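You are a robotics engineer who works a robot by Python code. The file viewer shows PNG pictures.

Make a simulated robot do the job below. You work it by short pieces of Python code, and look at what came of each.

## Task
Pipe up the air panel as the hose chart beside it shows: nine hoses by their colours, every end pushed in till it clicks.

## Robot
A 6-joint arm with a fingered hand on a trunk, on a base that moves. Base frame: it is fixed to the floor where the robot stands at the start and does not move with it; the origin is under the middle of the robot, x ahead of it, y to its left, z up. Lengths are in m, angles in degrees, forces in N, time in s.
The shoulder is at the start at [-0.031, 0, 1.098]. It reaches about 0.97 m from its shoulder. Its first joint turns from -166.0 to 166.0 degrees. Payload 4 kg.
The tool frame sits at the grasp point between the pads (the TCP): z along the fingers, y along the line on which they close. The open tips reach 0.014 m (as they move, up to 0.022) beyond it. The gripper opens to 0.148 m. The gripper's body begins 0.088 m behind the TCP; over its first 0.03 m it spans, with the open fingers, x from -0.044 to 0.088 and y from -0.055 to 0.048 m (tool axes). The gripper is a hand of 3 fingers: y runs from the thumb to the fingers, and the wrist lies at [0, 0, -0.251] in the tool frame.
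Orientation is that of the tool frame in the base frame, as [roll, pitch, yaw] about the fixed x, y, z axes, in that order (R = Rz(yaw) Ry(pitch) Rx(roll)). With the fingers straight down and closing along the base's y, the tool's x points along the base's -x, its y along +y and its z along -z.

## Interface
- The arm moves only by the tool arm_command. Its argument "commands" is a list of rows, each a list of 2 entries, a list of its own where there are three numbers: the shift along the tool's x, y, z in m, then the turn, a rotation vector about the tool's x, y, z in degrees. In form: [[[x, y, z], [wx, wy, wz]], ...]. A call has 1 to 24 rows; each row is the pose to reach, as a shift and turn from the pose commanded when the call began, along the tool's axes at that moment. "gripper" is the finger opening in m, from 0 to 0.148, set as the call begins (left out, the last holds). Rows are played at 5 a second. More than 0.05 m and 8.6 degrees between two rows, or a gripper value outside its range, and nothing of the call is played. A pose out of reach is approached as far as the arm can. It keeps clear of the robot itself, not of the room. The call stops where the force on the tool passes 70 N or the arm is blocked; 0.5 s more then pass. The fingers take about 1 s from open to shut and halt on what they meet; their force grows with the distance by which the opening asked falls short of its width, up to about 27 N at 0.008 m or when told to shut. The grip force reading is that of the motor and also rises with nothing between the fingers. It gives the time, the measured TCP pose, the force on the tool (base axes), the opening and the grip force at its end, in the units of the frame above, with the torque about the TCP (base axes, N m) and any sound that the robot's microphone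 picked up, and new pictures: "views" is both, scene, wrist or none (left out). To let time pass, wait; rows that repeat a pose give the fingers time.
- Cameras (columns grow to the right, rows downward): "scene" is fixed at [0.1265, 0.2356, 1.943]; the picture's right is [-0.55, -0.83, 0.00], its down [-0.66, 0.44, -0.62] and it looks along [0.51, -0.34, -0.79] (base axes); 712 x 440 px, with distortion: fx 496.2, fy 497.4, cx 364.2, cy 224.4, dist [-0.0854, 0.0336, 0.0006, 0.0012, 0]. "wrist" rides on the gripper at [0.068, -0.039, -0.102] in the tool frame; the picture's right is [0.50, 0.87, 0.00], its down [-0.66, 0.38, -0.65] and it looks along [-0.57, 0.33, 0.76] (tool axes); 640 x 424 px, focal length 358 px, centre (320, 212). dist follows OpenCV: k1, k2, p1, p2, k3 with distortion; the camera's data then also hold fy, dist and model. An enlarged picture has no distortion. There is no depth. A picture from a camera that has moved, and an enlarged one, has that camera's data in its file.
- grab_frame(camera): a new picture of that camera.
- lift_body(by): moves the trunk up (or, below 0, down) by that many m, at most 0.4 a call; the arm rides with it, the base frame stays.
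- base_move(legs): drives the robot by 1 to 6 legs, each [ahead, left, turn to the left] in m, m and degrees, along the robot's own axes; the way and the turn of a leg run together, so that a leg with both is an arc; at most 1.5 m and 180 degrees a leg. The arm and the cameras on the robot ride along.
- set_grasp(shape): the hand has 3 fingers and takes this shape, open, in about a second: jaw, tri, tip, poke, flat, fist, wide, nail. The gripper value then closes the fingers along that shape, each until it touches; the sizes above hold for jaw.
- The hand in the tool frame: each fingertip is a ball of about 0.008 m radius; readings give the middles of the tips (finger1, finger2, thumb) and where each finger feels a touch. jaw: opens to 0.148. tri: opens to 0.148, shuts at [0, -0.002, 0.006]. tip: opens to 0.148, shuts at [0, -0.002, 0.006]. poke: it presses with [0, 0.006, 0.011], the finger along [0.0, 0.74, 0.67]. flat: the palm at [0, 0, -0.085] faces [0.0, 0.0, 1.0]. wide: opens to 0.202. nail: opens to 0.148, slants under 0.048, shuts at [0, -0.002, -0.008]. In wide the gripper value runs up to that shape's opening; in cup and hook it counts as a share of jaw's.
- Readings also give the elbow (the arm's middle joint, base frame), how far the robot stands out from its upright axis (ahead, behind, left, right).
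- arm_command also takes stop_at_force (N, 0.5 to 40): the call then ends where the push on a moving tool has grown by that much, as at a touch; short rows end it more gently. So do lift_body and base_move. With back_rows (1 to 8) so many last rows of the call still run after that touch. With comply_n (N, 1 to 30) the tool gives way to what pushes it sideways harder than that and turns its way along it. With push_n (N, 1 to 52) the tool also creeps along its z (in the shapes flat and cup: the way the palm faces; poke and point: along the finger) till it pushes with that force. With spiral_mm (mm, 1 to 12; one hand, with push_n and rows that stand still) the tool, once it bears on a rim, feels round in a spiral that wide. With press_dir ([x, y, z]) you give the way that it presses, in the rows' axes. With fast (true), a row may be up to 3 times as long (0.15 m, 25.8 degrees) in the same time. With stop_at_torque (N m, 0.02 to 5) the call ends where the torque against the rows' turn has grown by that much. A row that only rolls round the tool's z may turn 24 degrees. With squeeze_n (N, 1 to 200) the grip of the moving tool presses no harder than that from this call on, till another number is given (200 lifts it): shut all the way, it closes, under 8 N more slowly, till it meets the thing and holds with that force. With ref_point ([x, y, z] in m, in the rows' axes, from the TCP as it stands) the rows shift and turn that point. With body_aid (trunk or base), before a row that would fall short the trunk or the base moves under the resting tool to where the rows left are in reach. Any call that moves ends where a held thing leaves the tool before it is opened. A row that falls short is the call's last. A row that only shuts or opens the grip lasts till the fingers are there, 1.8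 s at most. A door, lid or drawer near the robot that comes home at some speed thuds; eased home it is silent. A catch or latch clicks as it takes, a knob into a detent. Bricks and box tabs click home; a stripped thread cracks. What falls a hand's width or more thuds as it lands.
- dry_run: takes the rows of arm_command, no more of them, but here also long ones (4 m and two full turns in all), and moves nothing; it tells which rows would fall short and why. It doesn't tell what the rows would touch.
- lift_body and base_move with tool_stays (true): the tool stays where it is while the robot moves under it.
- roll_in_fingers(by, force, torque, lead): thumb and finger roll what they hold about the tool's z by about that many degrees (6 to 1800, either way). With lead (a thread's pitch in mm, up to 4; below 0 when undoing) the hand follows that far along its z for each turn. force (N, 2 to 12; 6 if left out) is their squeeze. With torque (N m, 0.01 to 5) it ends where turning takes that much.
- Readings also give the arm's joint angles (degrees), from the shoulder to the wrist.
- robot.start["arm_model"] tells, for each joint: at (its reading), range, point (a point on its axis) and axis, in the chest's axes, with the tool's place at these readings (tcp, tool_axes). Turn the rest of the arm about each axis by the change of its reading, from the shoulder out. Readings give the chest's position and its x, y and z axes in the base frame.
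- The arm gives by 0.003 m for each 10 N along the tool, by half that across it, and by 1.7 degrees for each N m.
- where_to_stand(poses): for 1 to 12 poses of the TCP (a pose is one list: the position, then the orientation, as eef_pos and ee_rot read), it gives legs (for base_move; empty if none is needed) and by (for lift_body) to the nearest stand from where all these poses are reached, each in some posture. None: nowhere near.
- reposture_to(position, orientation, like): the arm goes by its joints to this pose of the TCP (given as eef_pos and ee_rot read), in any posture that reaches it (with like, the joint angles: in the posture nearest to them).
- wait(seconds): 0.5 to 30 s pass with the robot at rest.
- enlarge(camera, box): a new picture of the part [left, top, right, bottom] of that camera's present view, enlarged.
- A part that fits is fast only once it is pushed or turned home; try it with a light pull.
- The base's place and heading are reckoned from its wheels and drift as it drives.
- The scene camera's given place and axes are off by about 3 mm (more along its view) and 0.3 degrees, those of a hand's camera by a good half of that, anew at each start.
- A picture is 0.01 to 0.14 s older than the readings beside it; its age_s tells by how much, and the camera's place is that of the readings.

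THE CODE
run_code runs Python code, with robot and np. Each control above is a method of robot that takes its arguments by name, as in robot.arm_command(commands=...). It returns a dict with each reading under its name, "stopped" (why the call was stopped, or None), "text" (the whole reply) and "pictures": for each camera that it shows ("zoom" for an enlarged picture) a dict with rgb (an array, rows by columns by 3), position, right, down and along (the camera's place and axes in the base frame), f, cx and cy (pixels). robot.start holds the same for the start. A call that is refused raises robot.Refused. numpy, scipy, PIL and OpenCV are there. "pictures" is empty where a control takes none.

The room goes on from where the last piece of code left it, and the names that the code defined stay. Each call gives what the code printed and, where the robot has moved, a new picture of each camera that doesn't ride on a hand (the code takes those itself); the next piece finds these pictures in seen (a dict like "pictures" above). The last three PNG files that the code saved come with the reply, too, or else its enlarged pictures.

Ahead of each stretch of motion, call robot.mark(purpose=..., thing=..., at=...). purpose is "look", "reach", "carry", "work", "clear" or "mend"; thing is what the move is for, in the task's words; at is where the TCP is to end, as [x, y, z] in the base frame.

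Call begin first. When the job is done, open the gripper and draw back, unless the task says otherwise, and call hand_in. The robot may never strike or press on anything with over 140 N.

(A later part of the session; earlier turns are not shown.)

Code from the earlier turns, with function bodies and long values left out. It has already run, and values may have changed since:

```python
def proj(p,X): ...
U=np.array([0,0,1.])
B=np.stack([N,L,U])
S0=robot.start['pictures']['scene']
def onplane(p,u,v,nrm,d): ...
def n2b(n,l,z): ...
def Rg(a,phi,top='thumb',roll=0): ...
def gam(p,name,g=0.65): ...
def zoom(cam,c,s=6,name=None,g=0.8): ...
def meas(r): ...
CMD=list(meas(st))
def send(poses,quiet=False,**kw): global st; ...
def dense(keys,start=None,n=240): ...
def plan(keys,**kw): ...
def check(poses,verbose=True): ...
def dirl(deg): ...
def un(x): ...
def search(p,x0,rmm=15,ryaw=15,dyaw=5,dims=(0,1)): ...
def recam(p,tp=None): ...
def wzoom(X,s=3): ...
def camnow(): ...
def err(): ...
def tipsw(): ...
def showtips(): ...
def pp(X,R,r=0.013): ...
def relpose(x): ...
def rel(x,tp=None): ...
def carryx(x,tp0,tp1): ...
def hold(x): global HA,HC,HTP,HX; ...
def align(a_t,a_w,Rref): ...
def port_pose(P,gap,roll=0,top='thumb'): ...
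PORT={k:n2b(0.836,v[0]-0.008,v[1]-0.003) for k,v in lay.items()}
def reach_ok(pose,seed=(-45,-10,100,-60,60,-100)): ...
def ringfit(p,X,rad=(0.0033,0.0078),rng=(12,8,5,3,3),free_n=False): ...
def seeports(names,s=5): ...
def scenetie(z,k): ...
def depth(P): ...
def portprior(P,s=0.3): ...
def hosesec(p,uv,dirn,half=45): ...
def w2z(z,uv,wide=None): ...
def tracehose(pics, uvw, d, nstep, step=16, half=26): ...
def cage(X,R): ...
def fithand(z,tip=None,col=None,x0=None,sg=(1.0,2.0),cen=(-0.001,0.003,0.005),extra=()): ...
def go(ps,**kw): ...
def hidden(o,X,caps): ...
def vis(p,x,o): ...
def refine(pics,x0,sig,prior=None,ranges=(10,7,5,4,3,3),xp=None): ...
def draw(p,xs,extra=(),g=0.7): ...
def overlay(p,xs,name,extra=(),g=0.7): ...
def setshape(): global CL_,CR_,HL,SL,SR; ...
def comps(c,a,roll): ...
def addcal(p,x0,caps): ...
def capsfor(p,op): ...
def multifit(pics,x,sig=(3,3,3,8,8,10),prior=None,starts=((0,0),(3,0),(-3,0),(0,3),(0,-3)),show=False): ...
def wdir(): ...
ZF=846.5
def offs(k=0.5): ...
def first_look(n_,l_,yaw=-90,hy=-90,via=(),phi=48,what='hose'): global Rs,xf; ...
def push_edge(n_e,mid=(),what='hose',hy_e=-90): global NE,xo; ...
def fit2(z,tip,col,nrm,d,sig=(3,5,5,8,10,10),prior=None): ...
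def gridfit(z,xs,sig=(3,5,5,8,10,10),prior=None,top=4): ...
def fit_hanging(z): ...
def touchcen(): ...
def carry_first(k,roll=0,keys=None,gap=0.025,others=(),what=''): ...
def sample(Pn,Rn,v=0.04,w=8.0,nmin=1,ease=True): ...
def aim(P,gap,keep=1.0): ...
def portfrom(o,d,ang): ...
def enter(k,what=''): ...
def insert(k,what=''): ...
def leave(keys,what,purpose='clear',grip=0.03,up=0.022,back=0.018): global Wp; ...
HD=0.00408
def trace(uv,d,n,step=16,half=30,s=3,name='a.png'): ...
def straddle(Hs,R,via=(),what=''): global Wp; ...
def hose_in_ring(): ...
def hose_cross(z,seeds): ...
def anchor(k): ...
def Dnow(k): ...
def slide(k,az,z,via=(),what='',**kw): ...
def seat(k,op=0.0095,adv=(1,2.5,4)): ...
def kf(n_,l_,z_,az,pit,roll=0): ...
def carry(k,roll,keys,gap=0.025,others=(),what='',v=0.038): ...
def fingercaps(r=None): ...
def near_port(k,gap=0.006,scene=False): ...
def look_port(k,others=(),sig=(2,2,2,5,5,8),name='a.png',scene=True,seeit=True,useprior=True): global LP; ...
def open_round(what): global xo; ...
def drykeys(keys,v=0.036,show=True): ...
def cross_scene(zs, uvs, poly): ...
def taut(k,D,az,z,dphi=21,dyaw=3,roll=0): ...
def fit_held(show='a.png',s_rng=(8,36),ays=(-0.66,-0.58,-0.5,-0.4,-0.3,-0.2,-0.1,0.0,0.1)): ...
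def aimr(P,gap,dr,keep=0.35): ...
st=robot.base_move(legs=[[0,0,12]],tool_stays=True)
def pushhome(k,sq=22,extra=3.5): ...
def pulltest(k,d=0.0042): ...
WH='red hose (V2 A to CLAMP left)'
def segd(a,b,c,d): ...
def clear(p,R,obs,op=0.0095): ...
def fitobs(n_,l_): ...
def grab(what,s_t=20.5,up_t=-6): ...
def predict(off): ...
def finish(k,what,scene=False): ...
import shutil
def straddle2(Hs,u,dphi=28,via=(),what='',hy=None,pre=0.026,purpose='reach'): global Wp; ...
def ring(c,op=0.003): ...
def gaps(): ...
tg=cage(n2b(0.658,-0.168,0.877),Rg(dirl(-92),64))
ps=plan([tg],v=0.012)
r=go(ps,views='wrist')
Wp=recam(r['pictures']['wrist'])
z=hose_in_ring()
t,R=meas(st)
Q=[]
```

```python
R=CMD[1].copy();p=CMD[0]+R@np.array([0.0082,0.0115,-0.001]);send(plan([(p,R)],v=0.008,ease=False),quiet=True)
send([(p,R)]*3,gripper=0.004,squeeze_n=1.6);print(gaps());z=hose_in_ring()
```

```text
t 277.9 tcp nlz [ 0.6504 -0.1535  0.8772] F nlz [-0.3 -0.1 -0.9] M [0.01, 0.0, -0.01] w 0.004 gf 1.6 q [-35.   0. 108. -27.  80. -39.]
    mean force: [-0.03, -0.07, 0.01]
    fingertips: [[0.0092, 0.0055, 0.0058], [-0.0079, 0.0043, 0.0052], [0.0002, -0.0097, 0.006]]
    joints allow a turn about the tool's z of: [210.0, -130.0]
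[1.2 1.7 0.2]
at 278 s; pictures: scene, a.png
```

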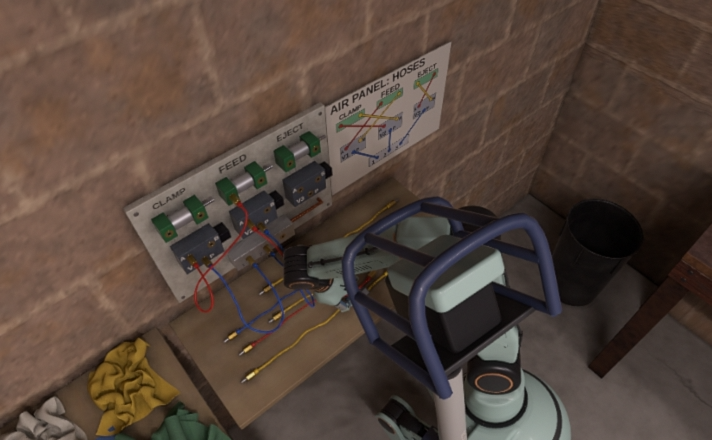

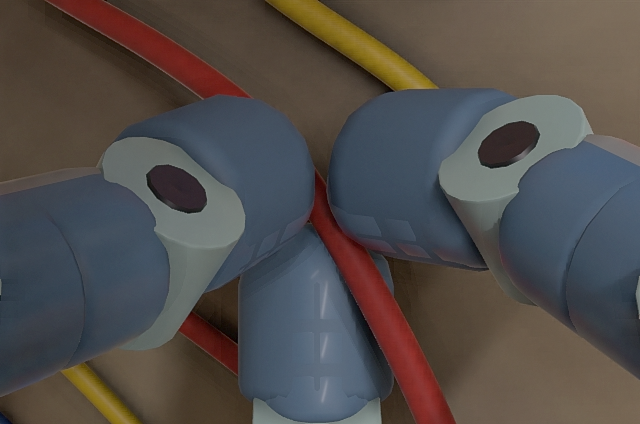

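```python
z=slide('2A',az=-113,z=0.91,via=[cage(n2b(0.653,-0.22,0.895),Rg(dirl(-100),57,'thumb',3))],what=WH+': its other end',roll=12)
```

```text
rows 11 qend [-12.  -2. 108. -39.  88. -31.] margin [129.  81.  38. 125.  27. 133.] min|J6| 80 max step [3. 1. 0. 1. 1. 1.] err 0.0 body max n 0.77 min z 0.937
t 279.5 tcp nlz [ 0.661  -0.2421  0.8971] F nlz [-0.8 -0.6  0.2] M [0.0, 0.02, -0.03] w 0.0039 gf 0.0 q [-25.  -2. 109. -33.  85. -35.]
    fingertips: [[0.0096, 0.0049, 0.0069], [-0.0087, 0.005, 0.0058], [0.0002, -0.0097, 0.006]]
    joints allow a turn about the tool's z of: [200.0, -130.0]
    stopped in row 7: the held thing left the tool; the commanded pose is now the measured one
at 280 s; pictures: scene
```

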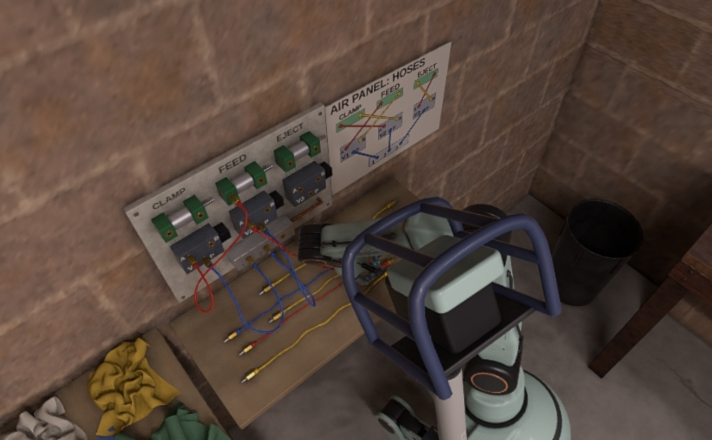

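```python
z=hose_in_ring();Wp=recam(robot.grab_frame(camera='wrist')['pictures']['wrist']);gam(Wp,'w.png',0.7)
```

```text
at 280 s; pictures: a.png, w.png
```

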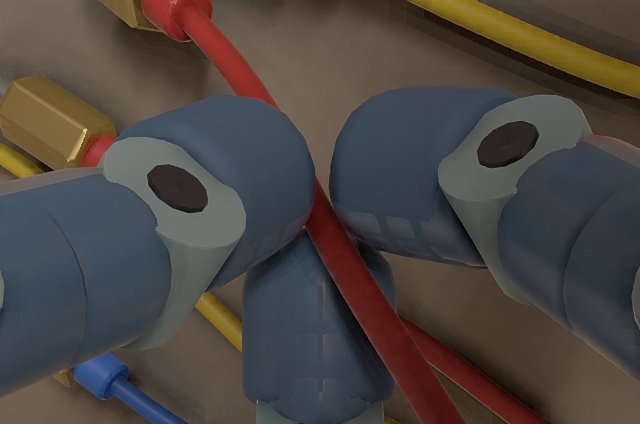

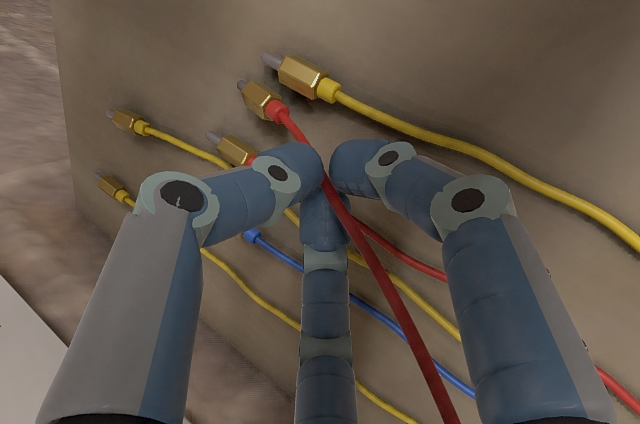

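```python
def inring():
    t,R=meas(st);z=wzoom(t+0.006*R[:,2],3.0);a=z['rgb'][245:300,310:390].astype(float);s=(a.max(2)-a.min(2))/(a.max(2)+8)
    return (s>0.62).mean()>0.08
print(inring())
def slide(k,az,z,via=(),what='',**kw):
    robot.mark(purpose='reach',thing=what,at=taut(k,0.403,az,z,**kw)[0].tolist())
    via=list(via)
    for it in range(4):
        via=[v for v in via if np.linalg.norm(v[0]-anchor(k))>Dnow(k)+0.012]
        ps=plan(via+[taut(k,0.385,az,z,**kw)],v=0.022);check(ps,it==0)
        r=go(ps,quiet=True)
        if r is None: return
        if not inring(): print('not in ring?');return hose_in_ring()
        if not r['stopped']: break
        if 'left the tool' not in r['stopped']: return
    print('D',Dnow(k),'F',np.round(B@np.array(r['ft_force']),1))
    for it in range(3):
        r=send([taut(k,D,az,z,**kw) for D in np.arange(max(0.389,Dnow(k)+0.003),0.4215,0.004)],stop_at_force=3)
        if not r['stopped'] or 'left the tool' not in r['stopped'] or not inring(): break
    print('D',Dnow(k));t,R=meas(st)
    z=wzoom(t+0.015*R[:,2],2.4);gam(z,'a.png',0.65);return z
z=slide('2A',az=-113,z=0.91,what=WH+': its other end',roll=12)
```

```text
True
rows 7 qend [-12.  -2. 108. -39.  88. -31.] margin [139.  82.  38. 125.  27. 137.] min|J6| 85 max step [2. 0. 0. 1. 1. 1.] err 0.0 body max n 0.77 min z 0.943
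D 0.3834371335622666 F [1.2 2.3 2.2]
t 283.8 tcp nlz [ 0.666  -0.3578  0.9178] F nlz [0.7 2.7 2.5] M [0.06, -0.03, 0.04] w 0.0038 gf 0.1 q [-10.  -3. 110. -40.  86. -32.]
    fingertips: [[0.0098, 0.0053, 0.0059], [-0.0078, 0.0059, 0.0056], [0.0002, -0.0097, 0.006]]
    touch: [[0.0048, 0.0042, 0.0097], [-0.0039, 0.0031, 0.0104], -]
    joints allow a turn about the tool's z of: [200.0, -140.0]
    stopped in row 6: the force on the tool changed by as much as was asked; the commanded pose now lies on the row's line, as far along as the tool got
D 0.401018508066768
at 284 s; pictures: scene, a.png
```

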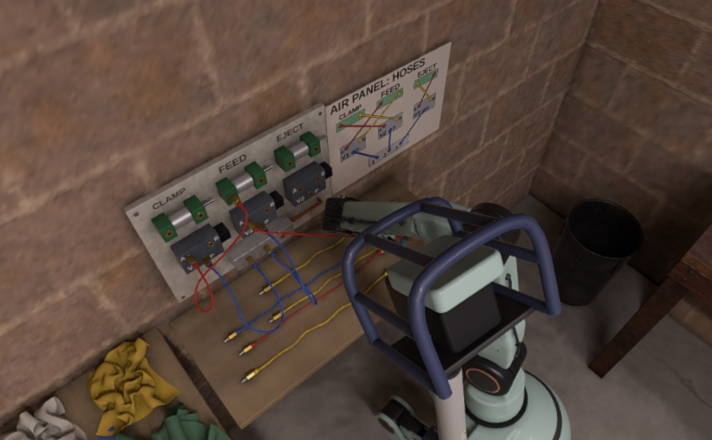

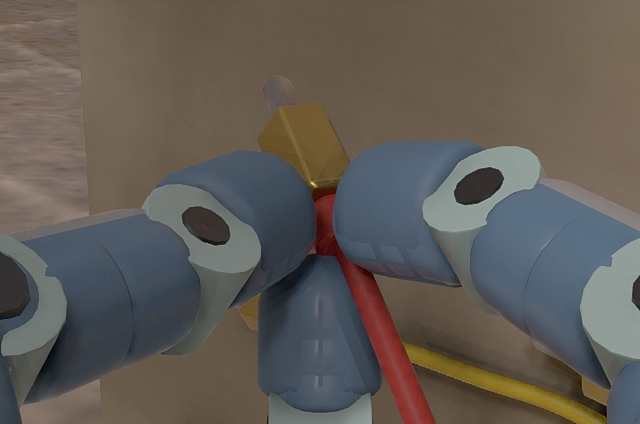

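```python
seat('2A')
r=send([tuple(CMD)]*2,gripper=0.0,squeeze_n=10)
x=fit_held('b.png',(16,36),(-0.58,-0.5,-0.4,-0.3,-0.2,-0.1))
keys=[kf(0.68,-0.275,1.04,-72,-12,5),kf(0.70,-0.14,1.185,-18,0,-10),kf(0.715,-0.01,1.245,10,0,-24),kf(0.755,0.105,1.213,7,0,-32)]
drykeys(keys+[port_pose(PORT['CL'],0.025,-33),port_pose(PORT['CL'],-0.02,-33)])
```

```text
t 285.4 tcp nlz [ 0.6653 -0.3626  0.9137] F nlz [ 0.1  0.5 -0.1] M [0.01, -0.02, -0.02] w 0.0105 gf 0.0 q [-10.  -3. 111. -40.  85. -32.]
    fingertips: [[0.0114, 0.0061, 0.0068], [-0.0114, 0.007, 0.0057], [-0.0001, -0.0135, 0.0058]]
    joints allow a turn about the tool's z of: [200.0, -140.0]
D 0.40698758607243674
t 286.9 tcp nlz [ 0.6654 -0.3624  0.9138] F nlz [-0.2 -0.1 -0.3] M [-0.01, 0.01, 0.0] w 0.0 gf 10.1 q [-10.  -3. 111. -40.  85. -32.]
    mean force: [-0.07, -0.12, 0.01]
    fingertips: [[0.0061, 0.0045, 0.0063], [-0.0063, 0.004, 0.0068], [-0.0001, -0.0058, 0.0059]]
    joints allow a turn about the tool's z of: [200.0, -140.0]
centre [-0.0008  0.0015  0.005 ]
grid -0.6 [ 661.3 -380.2  906.7 -107.4   -9.8   -5.4] [0.7 1.1 1.2 3.3 2.9 4.7] 0.173
front [-2.4 -7.9 17.8] tip [ -3.9 -16.4  29.6] axis [-0.099 -0.584  0.806] off 36.3
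25 [ -62.   43.   12.  -79.   96. -155.] minJ1 -71 maxJ6 100 would fall short: row 8, 9, 10, 11, 12, 13 (row 8: the arm would meet the robot's body; short by 0.009 m and 3.0 degrees; the last pose is in reach wi
at 287 s; pictures: scene, a.png, b.png
```

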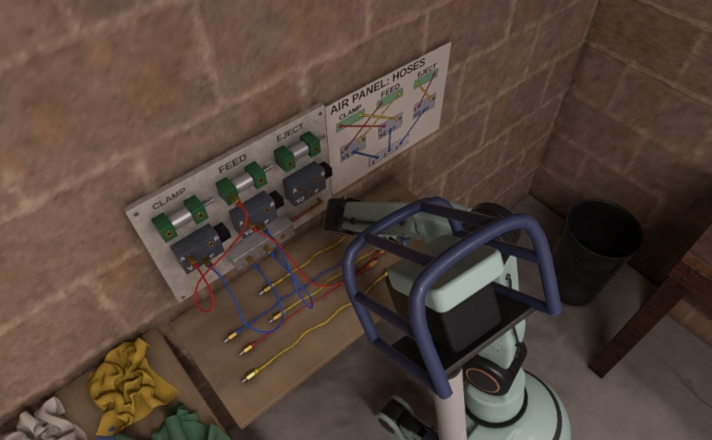

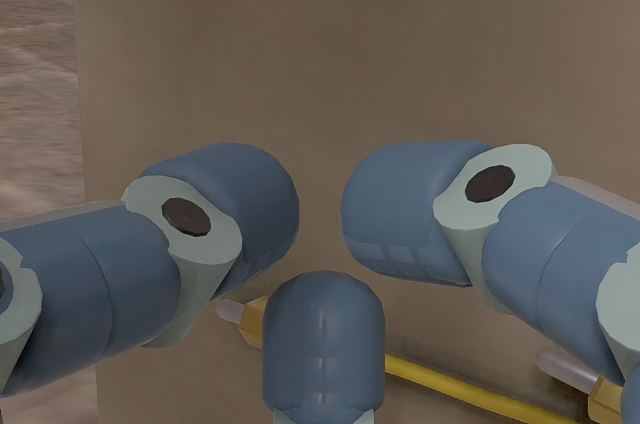

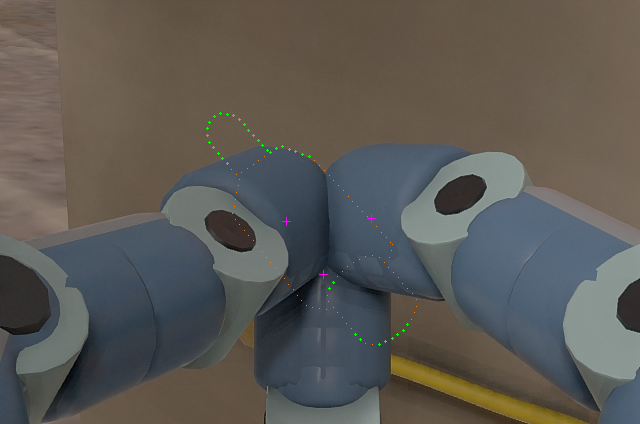

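```python
Wp=recam(robot.grab_frame(camera='wrist')['pictures']['wrist']);gam(Wp,'w.png',0.7)
zs=zoom('scene',proj(S0,n2b(0.70,-0.16,0.90)),5);gam(zs,'b.png',0.7)
```

```text
at 287 s; pictures: w.png, b.png
```

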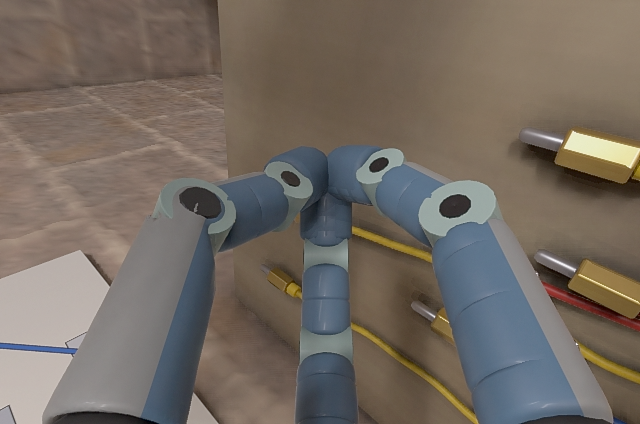

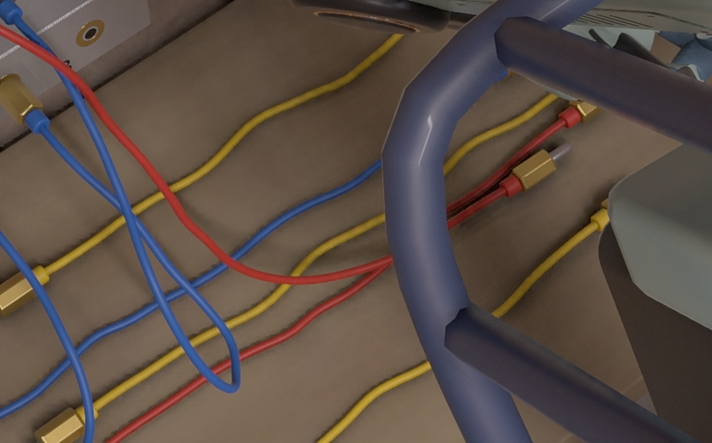

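```python
lookp=cage(n2b(0.70,-0.178,0.915),Rg(dirl(-88),69))
ps=plan([cage(n2b(0.685,-0.27,0.925),Rg(dirl(-98),58,'thumb',5)),lookp],v=0.036);check(ps)
robot.mark(purpose='mend',thing=WH+': take the slipped end again',at=lookp[0].tolist())
r=go(ps,gripper=0.03,squeeze_n=1.5,views='wrist');Wp=recam(r['pictures']['wrist']);gam(Wp,'w.png',0.7)
```

```text
rows 8 qend [-27.  -1. 100. -25.  81. -54.] margin [137.  78.  36. 124.  30. 118.] min|J6| 81 max step [3. 2. 3. 3. 1. 4.] err 0.0 body max n 0.756 min z 0.953
t 288.9 tcp nlz [ 0.7034 -0.1734  0.9184] F nlz [-0.1 -0.5 -0.8] M [0.0, 0.01, -0.01] w 0.0297 gf 0.0 q [-27.  -1.  99. -24.  81. -54.]
    fingertips: [[0.0192, 0.0119, 0.0052], [-0.0202, 0.0119, 0.0057], [-0.0006, -0.0228, 0.0063]]
    joints allow a turn about the tool's z of: [220.0, -110.0]
at 289 s; pictures: scene, w.png
```

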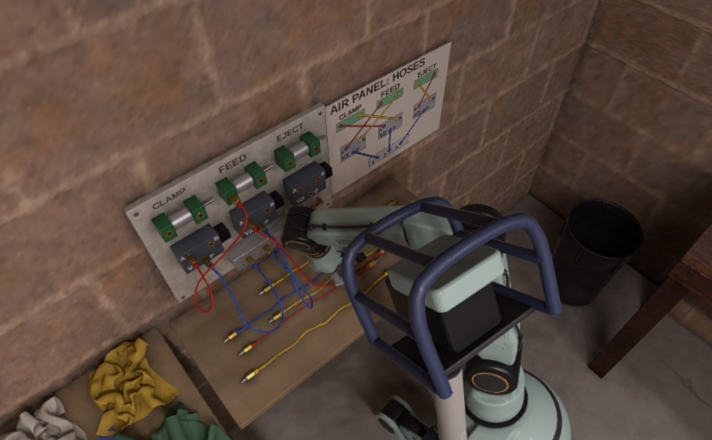

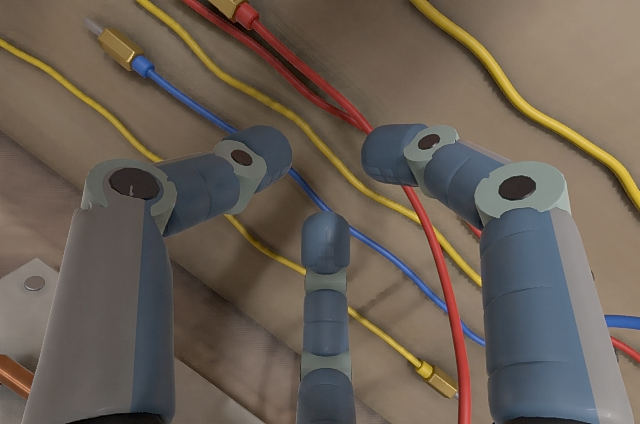

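```python
H=trace((416,204),(0.5,1),8,step=17,half=26)
def online(H,i0,i1,f):
    P_=H[i0:i1];tt=np.arange(len(P_));k=np.polyfit(tt,P_,1);return k[1]+k[0]*f,-k[0]
Hs,u=online(H,0,5,0.0);print(np.round(B@Hs*1000,1),np.round(B@u/np.linalg.norm(u),2))
```

```text
[416. 204.] [ 706.3 -134.2  871.9]
[424. 219.] [ 707.8 -127.7  876.7]
[431. 235.] [ 710.6 -120.9  879.6]
[437. 251.] [ 709.  -118.2  891.6]
[441. 267.] [ 715.  -109.8  889.6]
[446. 283.] [ 716.  -106.1  896.9]
[450. 300.] [ 716.3 -103.3  904.8]
[454. 316.] [719.5 -98.2 908.4]
[ 706.  -133.8  871.9] [-0.24 -0.74 -0.63]
at 289 s; pictures: a.png
```

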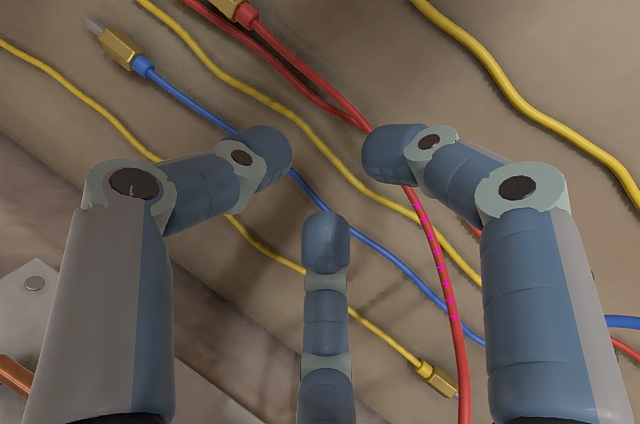

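```python
Hs,u=online(H,0,5,-0.5)
z=straddle2(Hs,u,dphi=30,hy=-103,what=WH+': take the slipped end again',purpose='mend',pre=0.02)
```

```text
az -108 slope 39
rows 5 qend [-28.   7.  96. -21.  81. -37.] margin [136.  83.  48. 140.  31. 118.] min|J6| 81 max step [1. 3. 2. 2. 2. 8.] err 0.0 body max n 0.78 min z 0.94
t 290.4 tcp nlz [ 0.7047 -0.1361  0.8735] F nlz [0.7 0.  0. ] M [0.01, 0.0, 0.02] w 0.0297 gf 0.1 q [-28.   7.  96. -21.  81. -37.]
    fingertips: [[0.0192, 0.0119, 0.0052], [-0.0202, 0.0119, 0.0057], [-0.0006, -0.0228, 0.0063]]
    joints allow a turn about the tool's z of: [210.0, -130.0]
meas-cmd mm [-0.2 -1.9 -0.6] deg [-0.19  0.04  0.16]
at 290 s; pictures: scene, w.png, a.png
```

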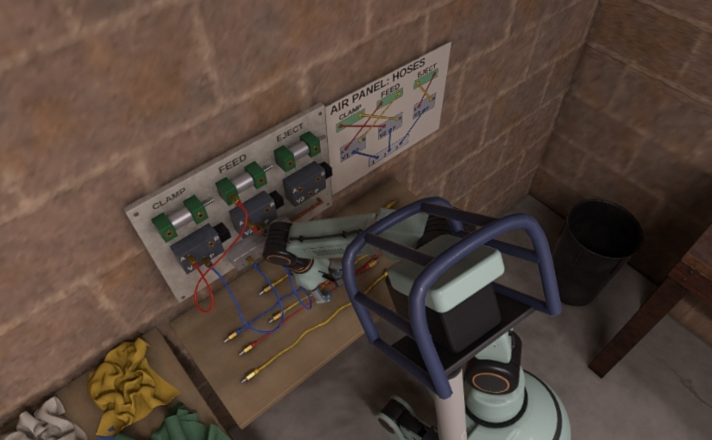

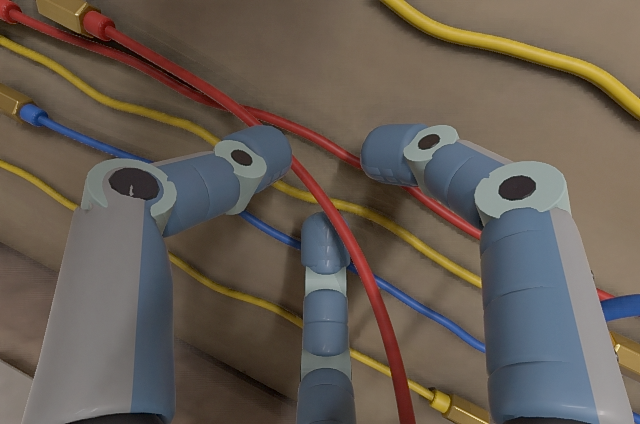

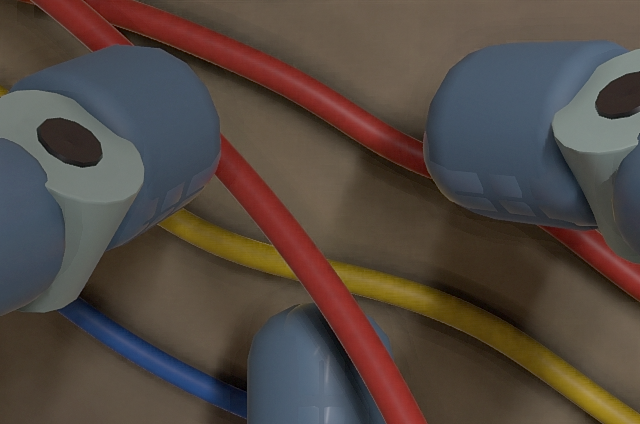

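```python
c=hose_cross(z,[((250,185),(0.75,1)),((290,237),(0.7,1)),((345,315),(0.65,1)),((390,392),(0.55,1))])
z=ring(c,0.004);shutil.copy('a.png','b.png');print(gaps(),inring())
if inring() and gaps()[0]<3.2:
    z=slide('2A',az=-113,z=0.91,via=[cage(n2b(0.695,-0.20,0.895),Rg(dirl(-105),60,'thumb',0))],what=WH+': its other end',roll=0)
```

```text
[[ -3.8  -8.4  10.1]
 [ -3.7  -2.4   3.4]
 [ -3.1   5.   -7.5]
 [ -2.7  10.4 -17.8]]
at z=6: [-3.7 -4.8] slope [-0.04 -0.67]
t 291.6 tcp nlz [ 0.7074 -0.1397  0.8746] F nlz [ 0.3 -0.5  0.1] M [0.01, -0.03, -0.03] w 0.006 gf 0.1 q [-28.   7.  96. -21.  81. -38.]
    mean force: [-0.14, 0.22, 0.21]
    fingertips: [[0.0097, 0.0047, 0.0053], [-0.0097, 0.007, 0.0063], [0.0001, -0.0104, 0.0058]]
    joints allow a turn about the tool's z of: [210.0, -130.0]
[3.6 1.9 4. ] True
at 292 s; pictures: scene, a.png, b.png
```

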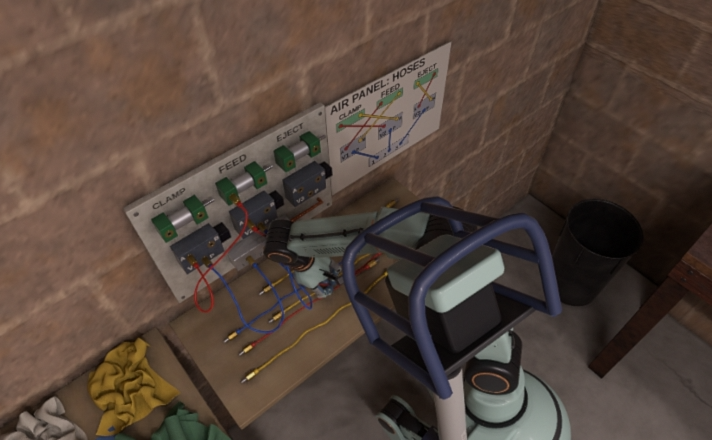

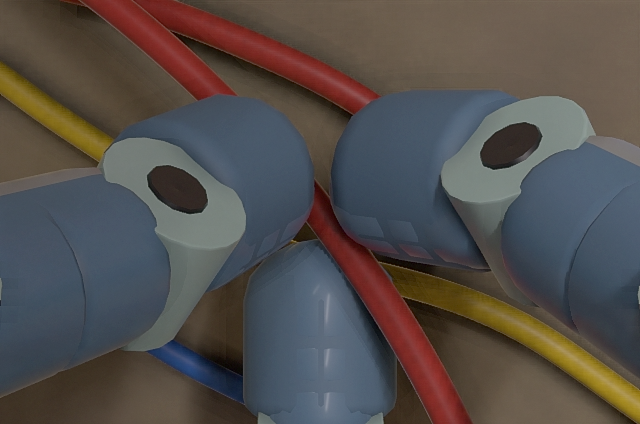

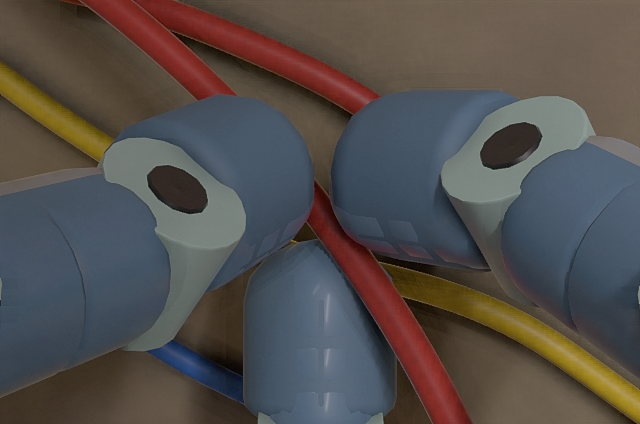

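```python
send([tuple(CMD)]*3,gripper=0.003,squeeze_n=1.5);z=hose_in_ring();shutil.copy('a.png','b.png');print(gaps(),inring())
if inring() and gaps()[0]<3.0:
    z=slide('2A',az=-113,z=0.91,via=[cage(n2b(0.695,-0.20,0.895),Rg(dirl(-105),60,'thumb',0))],what=WH+': its other end',roll=0)
```

```text
t 293.6 tcp nlz [ 0.7075 -0.1397  0.8746] F nlz [-0.5 -0.1  0.5] M [0.0, 0.04, 0.01] w 0.0043 gf 0.0 q [-28.   7.  96. -21.  81. -38.]
    mean force: [0.04, -0.06, -0.08]
    fingertips: [[0.0101, 0.0044, 0.0063], [-0.0092, 0.0058, 0.0061], [-0.0002, -0.0098, 0.0054]]
    joints allow a turn about the tool's z of: [210.0, -130.0]
[3.4 1.6 2. ] True
at 294 s; pictures: scene, a.png, b.png
```

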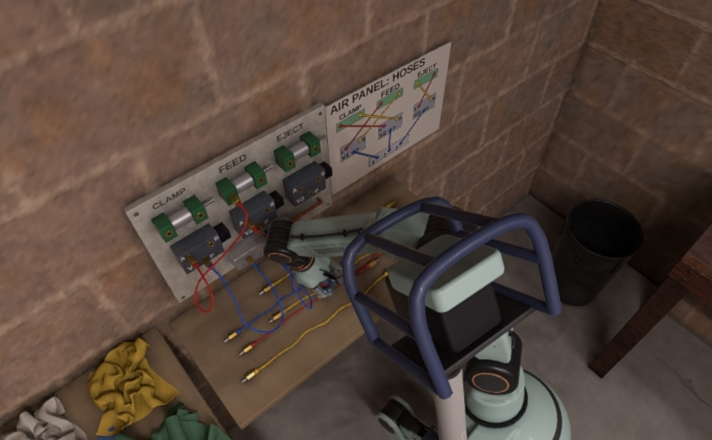

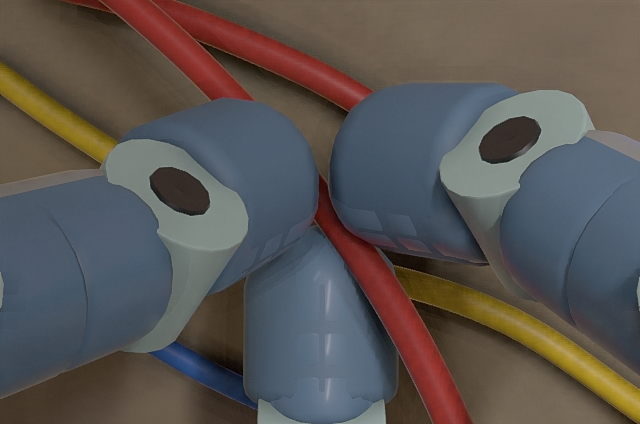

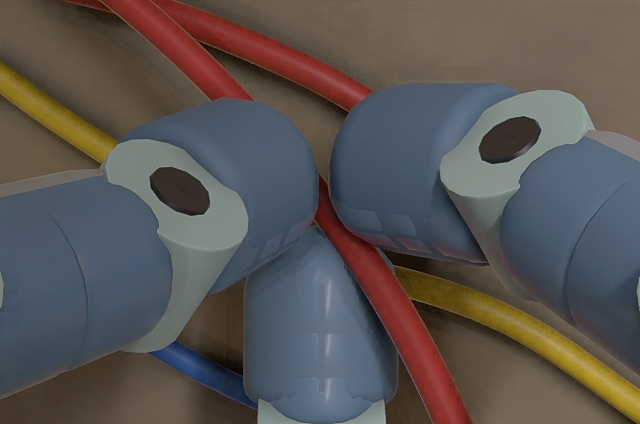

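```python
z=slide('2A',az=-113,z=0.91,via=[cage(n2b(0.695,-0.20,0.895),Rg(dirl(-105),60,'thumb',0))],what=WH+': its other end',roll=0)
```

```text
rows 12 qend [-10.  -0. 105. -36.  90. -45.] margin [136.  84.  42. 128.  25. 127.] min|J6| 81 max step [2. 1. 1. 2. 1. 1.] err 0.0 body max n 0.786 min z 0.942
not in ring?
at 297 s; pictures: scene, a.png
```

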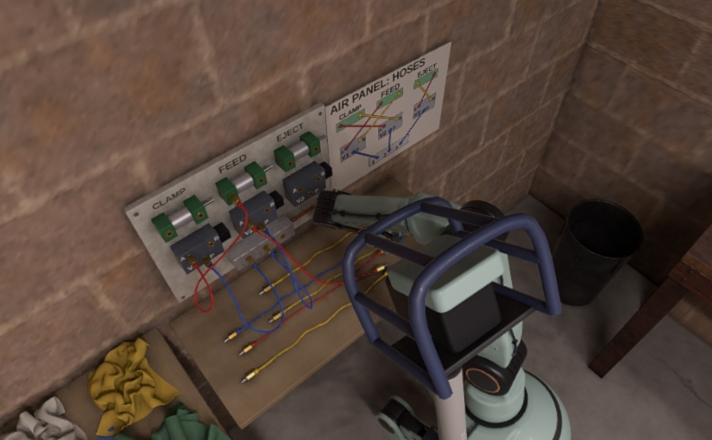

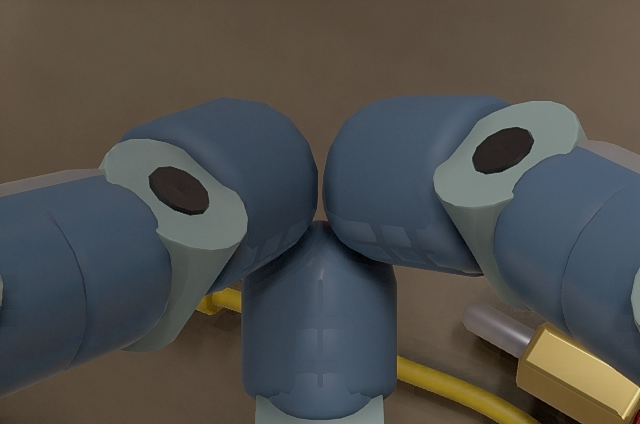

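```python
Wp=recam(robot.grab_frame(camera='wrist')['pictures']['wrist']);gam(Wp,'w.png',0.7)
zs=zoom('scene',proj(S0,n2b(0.69,-0.22,0.87)),6);gam(zs,'b.png',0.7)
```

```text
at 297 s; pictures: w.png, b.png
```

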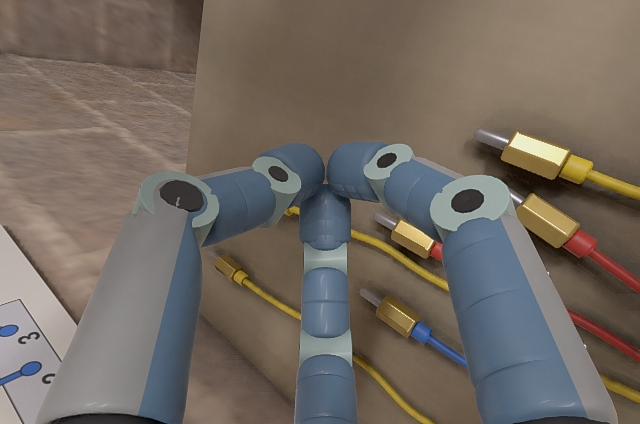

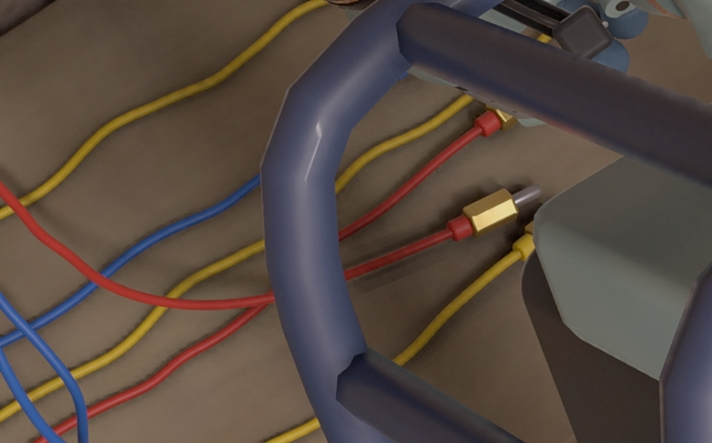

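```python
def fit_flat(uv,yaw,s=3,name=None):
    c=onplane(camnow(),*uv,U,ZF/1000);z1=wzoom(c-0.010*dirl(yaw),s);cb=B@c*1000
    sc,x=search(z1,[cb[0],cb[1],ZF,yaw,0,30],8,12,3)
    res=[refine([z1],[*x[:5],ro],[5,5,.01,10,.01,10]) for ro in(0,15,30,45)];x,sd,e=min(res,key=lambda b:b[2]);print(round(sc,1),np.round(x,1),round(e,3))
    if name: overlay(z1,[x],name)
    return x
xr_=fit_flat((523,203),-100,name='a.png');xy6=fit_flat((508,146),-90,name='b.png');xr4=fit_flat((395,229),-90)
```

```text
7.5 [ 668.3 -291.5  846.5 -101.3   -0.    42.3] 0.085
10.4 [ 646.7 -307.2  846.5  -90.2    0.    28.8] 0.059
8.2 [ 707.1 -338.9  846.5  -90.3    0.    21.6] 0.049
at 297 s; pictures: a.png, b.png
```

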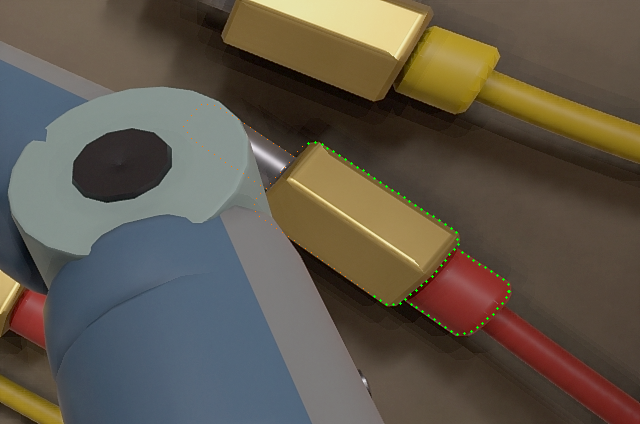

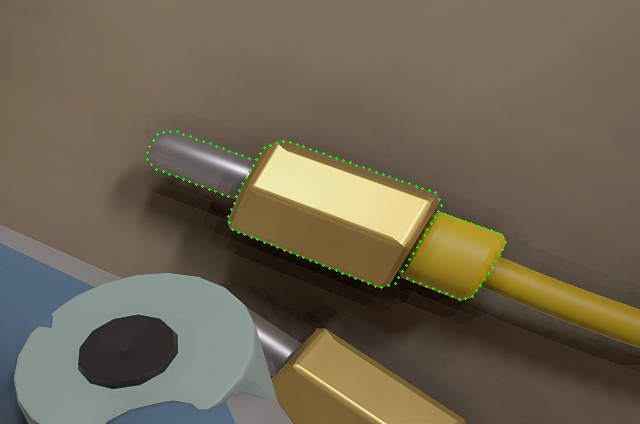

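```python
def shelf_taut(k,n_e,D):
    A=B@anchor(k);h=np.sqrt(D*D-(A[2]-0.8547)**2);return A[1]-np.sqrt(h*h-(A[0]-n_e)**2)+0.0049
xf=xr_;c,a,_=un(xf);Rs=Rg(dirl(-100),48)
pg,_=pp(c-0.043*a+0.004*U,Rs)
look=(pg-0.022*Rs[:,2]+0.008*U,Rs)
ps=plan([look],v=0.03);check(ps)
robot.mark(purpose='mend',thing=WH+': take the slipped end again',at=pg.tolist())
r=go(ps,gripper=0.012,squeeze_n=1.5,views='wrist');print(err());Wp=recam(r['pictures']['wrist']);gam(Wp,'w.png',0.7)
z1=wzoom(c-0.010*a,3)
res=[refine([z1],[*xf[:5],ro],[5,5,.01,10,.01,10]) for ro in(0,15,30,45)];xf,sd,e=min(res,key=lambda b:b[2]);print(np.round(xf,1),round(e,3));overlay(z1,[xf],'a.png',tipsw())
print(shelf_taut('2A',0.676,0.398))
```

```text
rows 6 qend [-26.   6. 105. -36.  90. -37.] margin [138.  84.  41. 128.  25. 127.] min|J6| 90 max step [4. 2. 0. 0. 0. 2.] err 0.0 body max n 0.784 min z 0.917
t 298.4 tcp nlz [ 0.6814 -0.2351  0.8828] F nlz [0.6 0.5 0.4] M [-0.03, -0.02, 0.0] w 0.0123 gf 0.1 q [-26.   6. 104. -36.  90. -37.]
    fingertips: [[0.012, 0.0068, 0.0058], [-0.0123, 0.0074, 0.0061], [0.0004, -0.0137, 0.0048]]
    joints allow a turn about the tool's z of: [210.0, -130.0]
meas-cmd mm [ 2.3  0.6 -0.9] deg [-0.18  0.13 -0.34]
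[ 667.2 -290.3  846.5 -101.5   -0.    40.5] 0.036
-0.31962407203780613
at 298 s; pictures: scene, w.png, a.png
```

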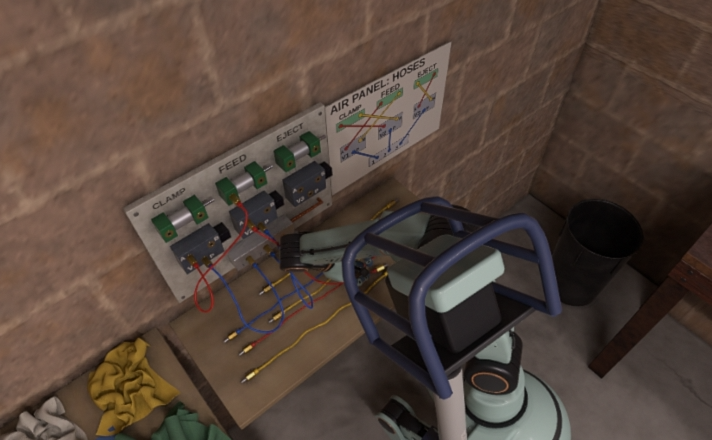

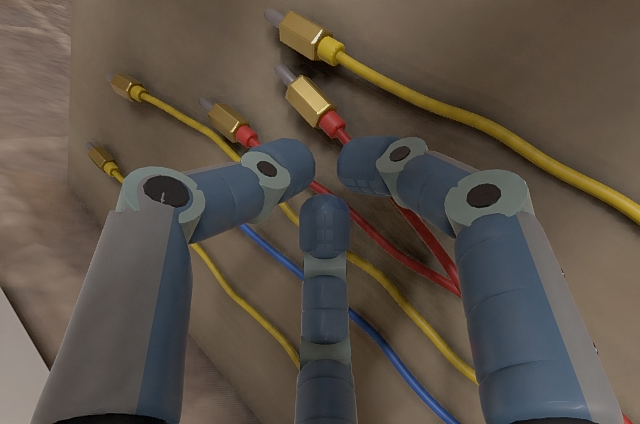

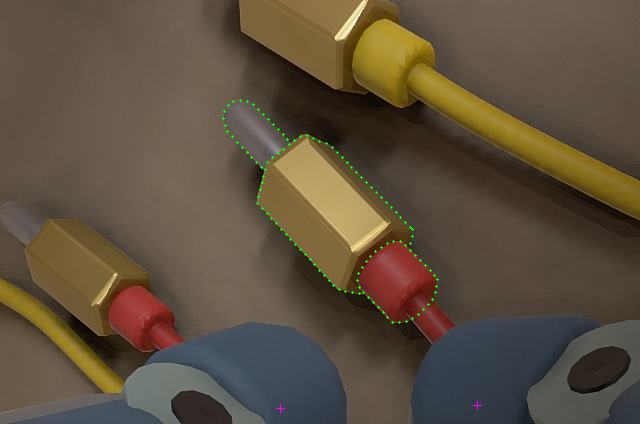

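```python
def push_taut(k,n_e,hy_e,mid=(),what='',D=0.399,phi=52,purpose='carry',op=0.009):
    c,a,_=un(xf);off=offs(0.4)+0.0003*U;hy=np.degrees(np.arctan2(*(B@Rs[:,2])[1::-1]))
    X0=c-0.043*a;X0[2]=0.8506;X1=c-0.026*a;X1[2]=0.8506;R1=Rg(dirl(hy),phi)
    def P_(X,R): p,R=pp(X,R,0.0131);return (p-off,R)
    ps=plan([P_(X0+0.008*U-0.004*a,R1),P_(X0,R1)],v=0.02,ease=False)+[P_(X1,R1)]
    ks=[P_(n2b(n_,l_,0.8506),Rg(dirl(h),phi)) for n_,l_,h in list(mid)+[(n_e,shelf_taut(k,n_e,D),hy_e)]]
    ps+=sample(*dense(ks,start=ps[-1]),v=0.016);check(ps)
    robot.mark(purpose=purpose,thing=what,at=ps[-1][0].tolist())
    r=go(ps,gripper=op,squeeze_n=10)
    if r is None: return
    showtips();print(err(),'D',Dnow(k));t,R=meas(st)
    z=wzoom(t+0.015*R[:,2],2.4);gam(z,'a.png',0.65);return z
z=push_taut('2A',0.676,-105,mid=[(0.676,-0.29,-102)],what=WH+': draw its other end out till the hose lifts it',purpose='mend')
```

```text
rows 9 qend [-12.   1. 112. -35.  79. -42.] margin [138.  85.  35. 128.  25. 130.] min|J6| 79 max step [2. 2. 3. 2. 5. 1.] err 0.0 body max n 0.77 min z 0.899
t 300.6 tcp nlz [ 0.6752 -0.3229  0.858 ] F nlz [0.9 2.5 3.8] M [0.0, 0.0, 0.01] w 0.009 gf 0.1 q [-12.   1. 112. -35.  78. -43.]
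    fingertips: [[0.012, 0.0068, 0.0058], [-0.0112, 0.0065, 0.0061], [0.0, -0.0134, 0.006]]
    touch: [[0.0067, 0.0056, 0.0095], [-0.0053, 0.0069, 0.01], [0.0011, -0.0092, 0.01]]
    joints allow a turn about the tool's z of: [210.0, -130.0]
tips nlz mm [[664.1, -318.0, 849.3], [686.4, -324.4, 849.2], [671.6, -336.7, 861.5]]
meas-cmd mm [ 0.5 -0.2 -1.4] deg [0.24 0.14 0.06] D 0.40082266616323625
at 301 s; pictures: scene, a.png
```

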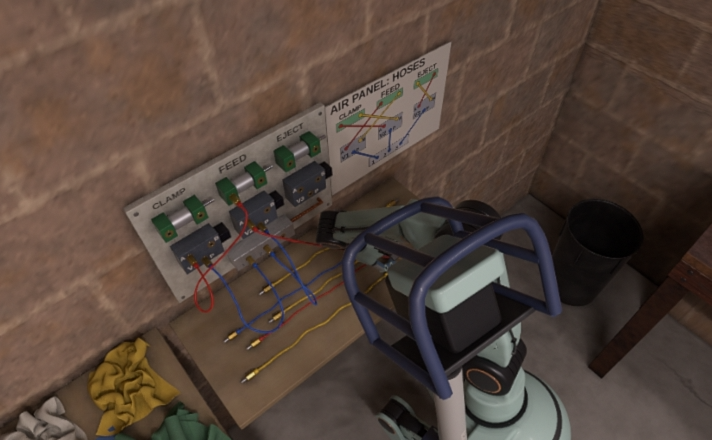

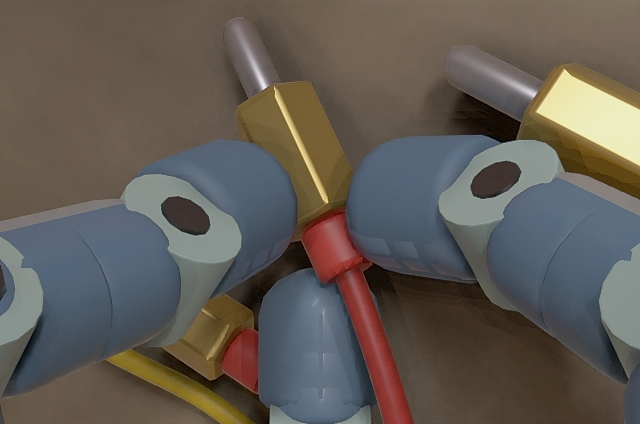

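```python
r=send([tuple(CMD)]*2,gripper=0.0,squeeze_n=10)
x=fit_held('b.png',(18,36),(-0.58,-0.5,-0.4,-0.3,-0.2,-0.1))
```

```text
t 302.3 tcp nlz [ 0.6752 -0.3228  0.8579] F nlz [0.1 0.3 2.5] M [-0.06, 0.0, 0.0] w 0.0109 gf 10.3 q [-12.   2. 112. -35.  78. -43.]
    mean force: [0.11, 0.75, 3.1]
    fingertips: [[0.0099, 0.0058, 0.0062], [-0.0095, 0.0052, 0.0049], [0.0003, -0.0115, 0.0056]]
    touch: [[0.0057, 0.0025, 0.006], [-0.005, 0.0035, 0.0057], [0.0013, -0.0072, 0.0078]]
    joints allow a turn about the tool's z of: [210.0, -130.0]
centre [-0.0006  0.      0.005 ]
grid 1.88 [ 662.3 -347.   845.  -118.8  -15.4   18.8] [0.4 0.7 1.1 1.3 1.7 2.4] 0.104
front [  6.3 -13.1  26.7] tip [  9.7 -21.4  38.1] axis [ 0.233 -0.573  0.786] off 38.2
at 302 s; pictures: scene, b.png
```

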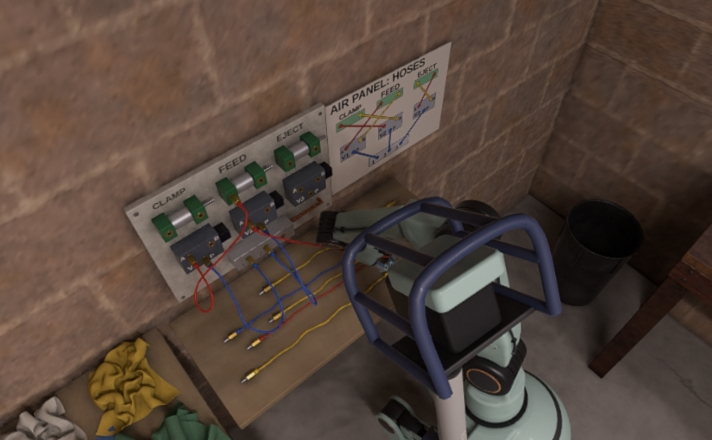

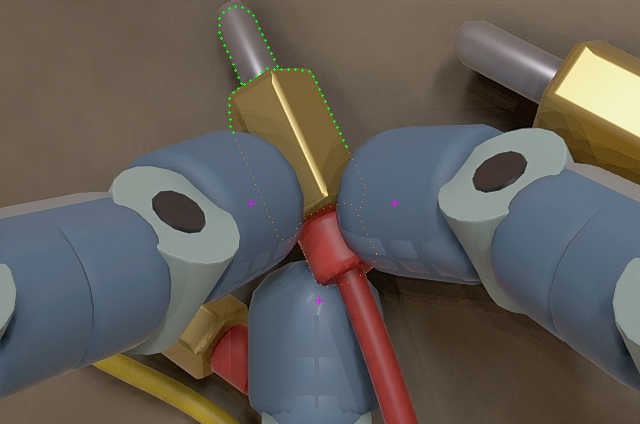

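```python
def lift_taut(k,z_=0.90,D=0.403,what=''):
    t,R=meas(st);u=B@(t+0.006*R[:,2]-anchor(k));az=np.degrees(np.arctan2(u[1],u[0]))
    ks=[taut(k,(D+Dnow(k))/2,az,(z_+0.855)/2,dphi=19,dyaw=5),taut(k,D,az,z_)]
    robot.mark(purpose='carry',thing=what,at=ks[-1][0].tolist())
    r=go(plan(ks,v=0.018));print('D',Dnow(k))
    return fit_held('b.png',(18,36),(-0.66,-0.58,-0.5,-0.4,-0.3,-0.2))
x=lift_taut('2A',what=WH)
```

```text
t 303.8 tcp nlz [ 0.6633 -0.352   0.9034] F nlz [0.9 2.9 1.3] M [-0.01, 0.01, 0.06] w 0.0102 gf 10.5 q [ -8.  -1. 109. -35.  86. -44.]
    fingertips: [[0.0101, 0.004, 0.0056], [-0.0103, 0.0032, 0.0038], [0.0002, -0.0078, 0.0036]]
    touch: [[0.0053, 0.0026, 0.0064], [-0.0036, 0.0016, 0.0032], [0.0009, -0.0049, 0.0065]]
    joints allow a turn about the tool's z of: [210.0, -120.0]
D 0.40370387404653557
centre [-0.0003  0.0018  0.005 ]
grid 1.2 [ 651.9 -375.   883.4 -118.5  -30.7   24.9] [0.4 0.9 1.4 0.9 1.  2. ] 0.035
front [ 2.4 -6.1 31.9] tip [  4.  -10.6  45.7] axis [ 0.112 -0.306  0.945] off 19.0
at 304 s; pictures: scene, b.png
```

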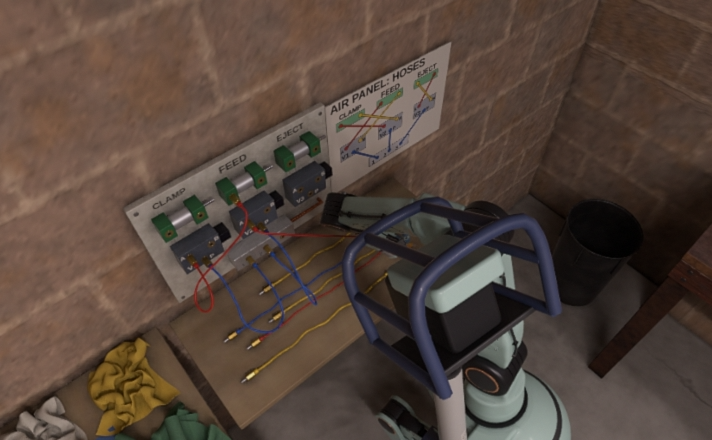

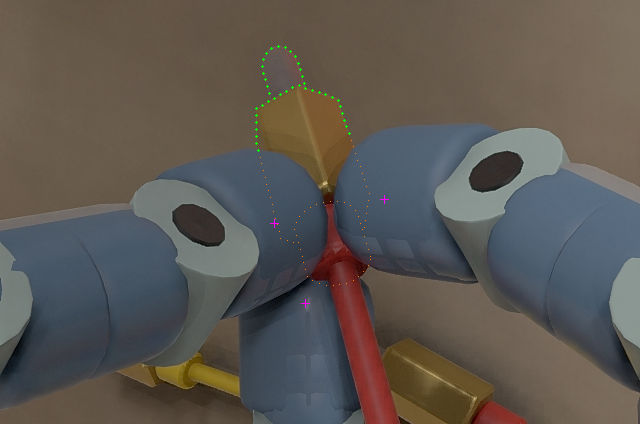

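```python
predict(14)
opts=[[kf(0.68,-0.275,1.04,-72,-12,3),kf(0.70,-0.14,1.185,-18,0,-10),kf(0.715,-0.01,1.245,10,0,-24),kf(0.755,0.105,1.213,7,0,-32)],
[kf(0.685,-0.28,1.04,-66,-12,3),kf(0.705,-0.15,1.185,-8,0,-6),kf(0.72,-0.02,1.24,18,0,-20),kf(0.755,0.10,1.213,10,0,-30)]]
for keys in opts: drykeys(keys+[port_pose(PORT['CL'],0.025,-33),port_pose(PORT['CL'],-0.02,-33)])
```

```text
26 [ -63.   13.   71.  -88.   71. -128.] minJ1 -69 maxJ6 100 every row is in reach
27 [ -63.   13.   71.  -88.   71. -128.] minJ1 -68 maxJ6 95 every row is in reach
at 304 s; pictures: scene
```

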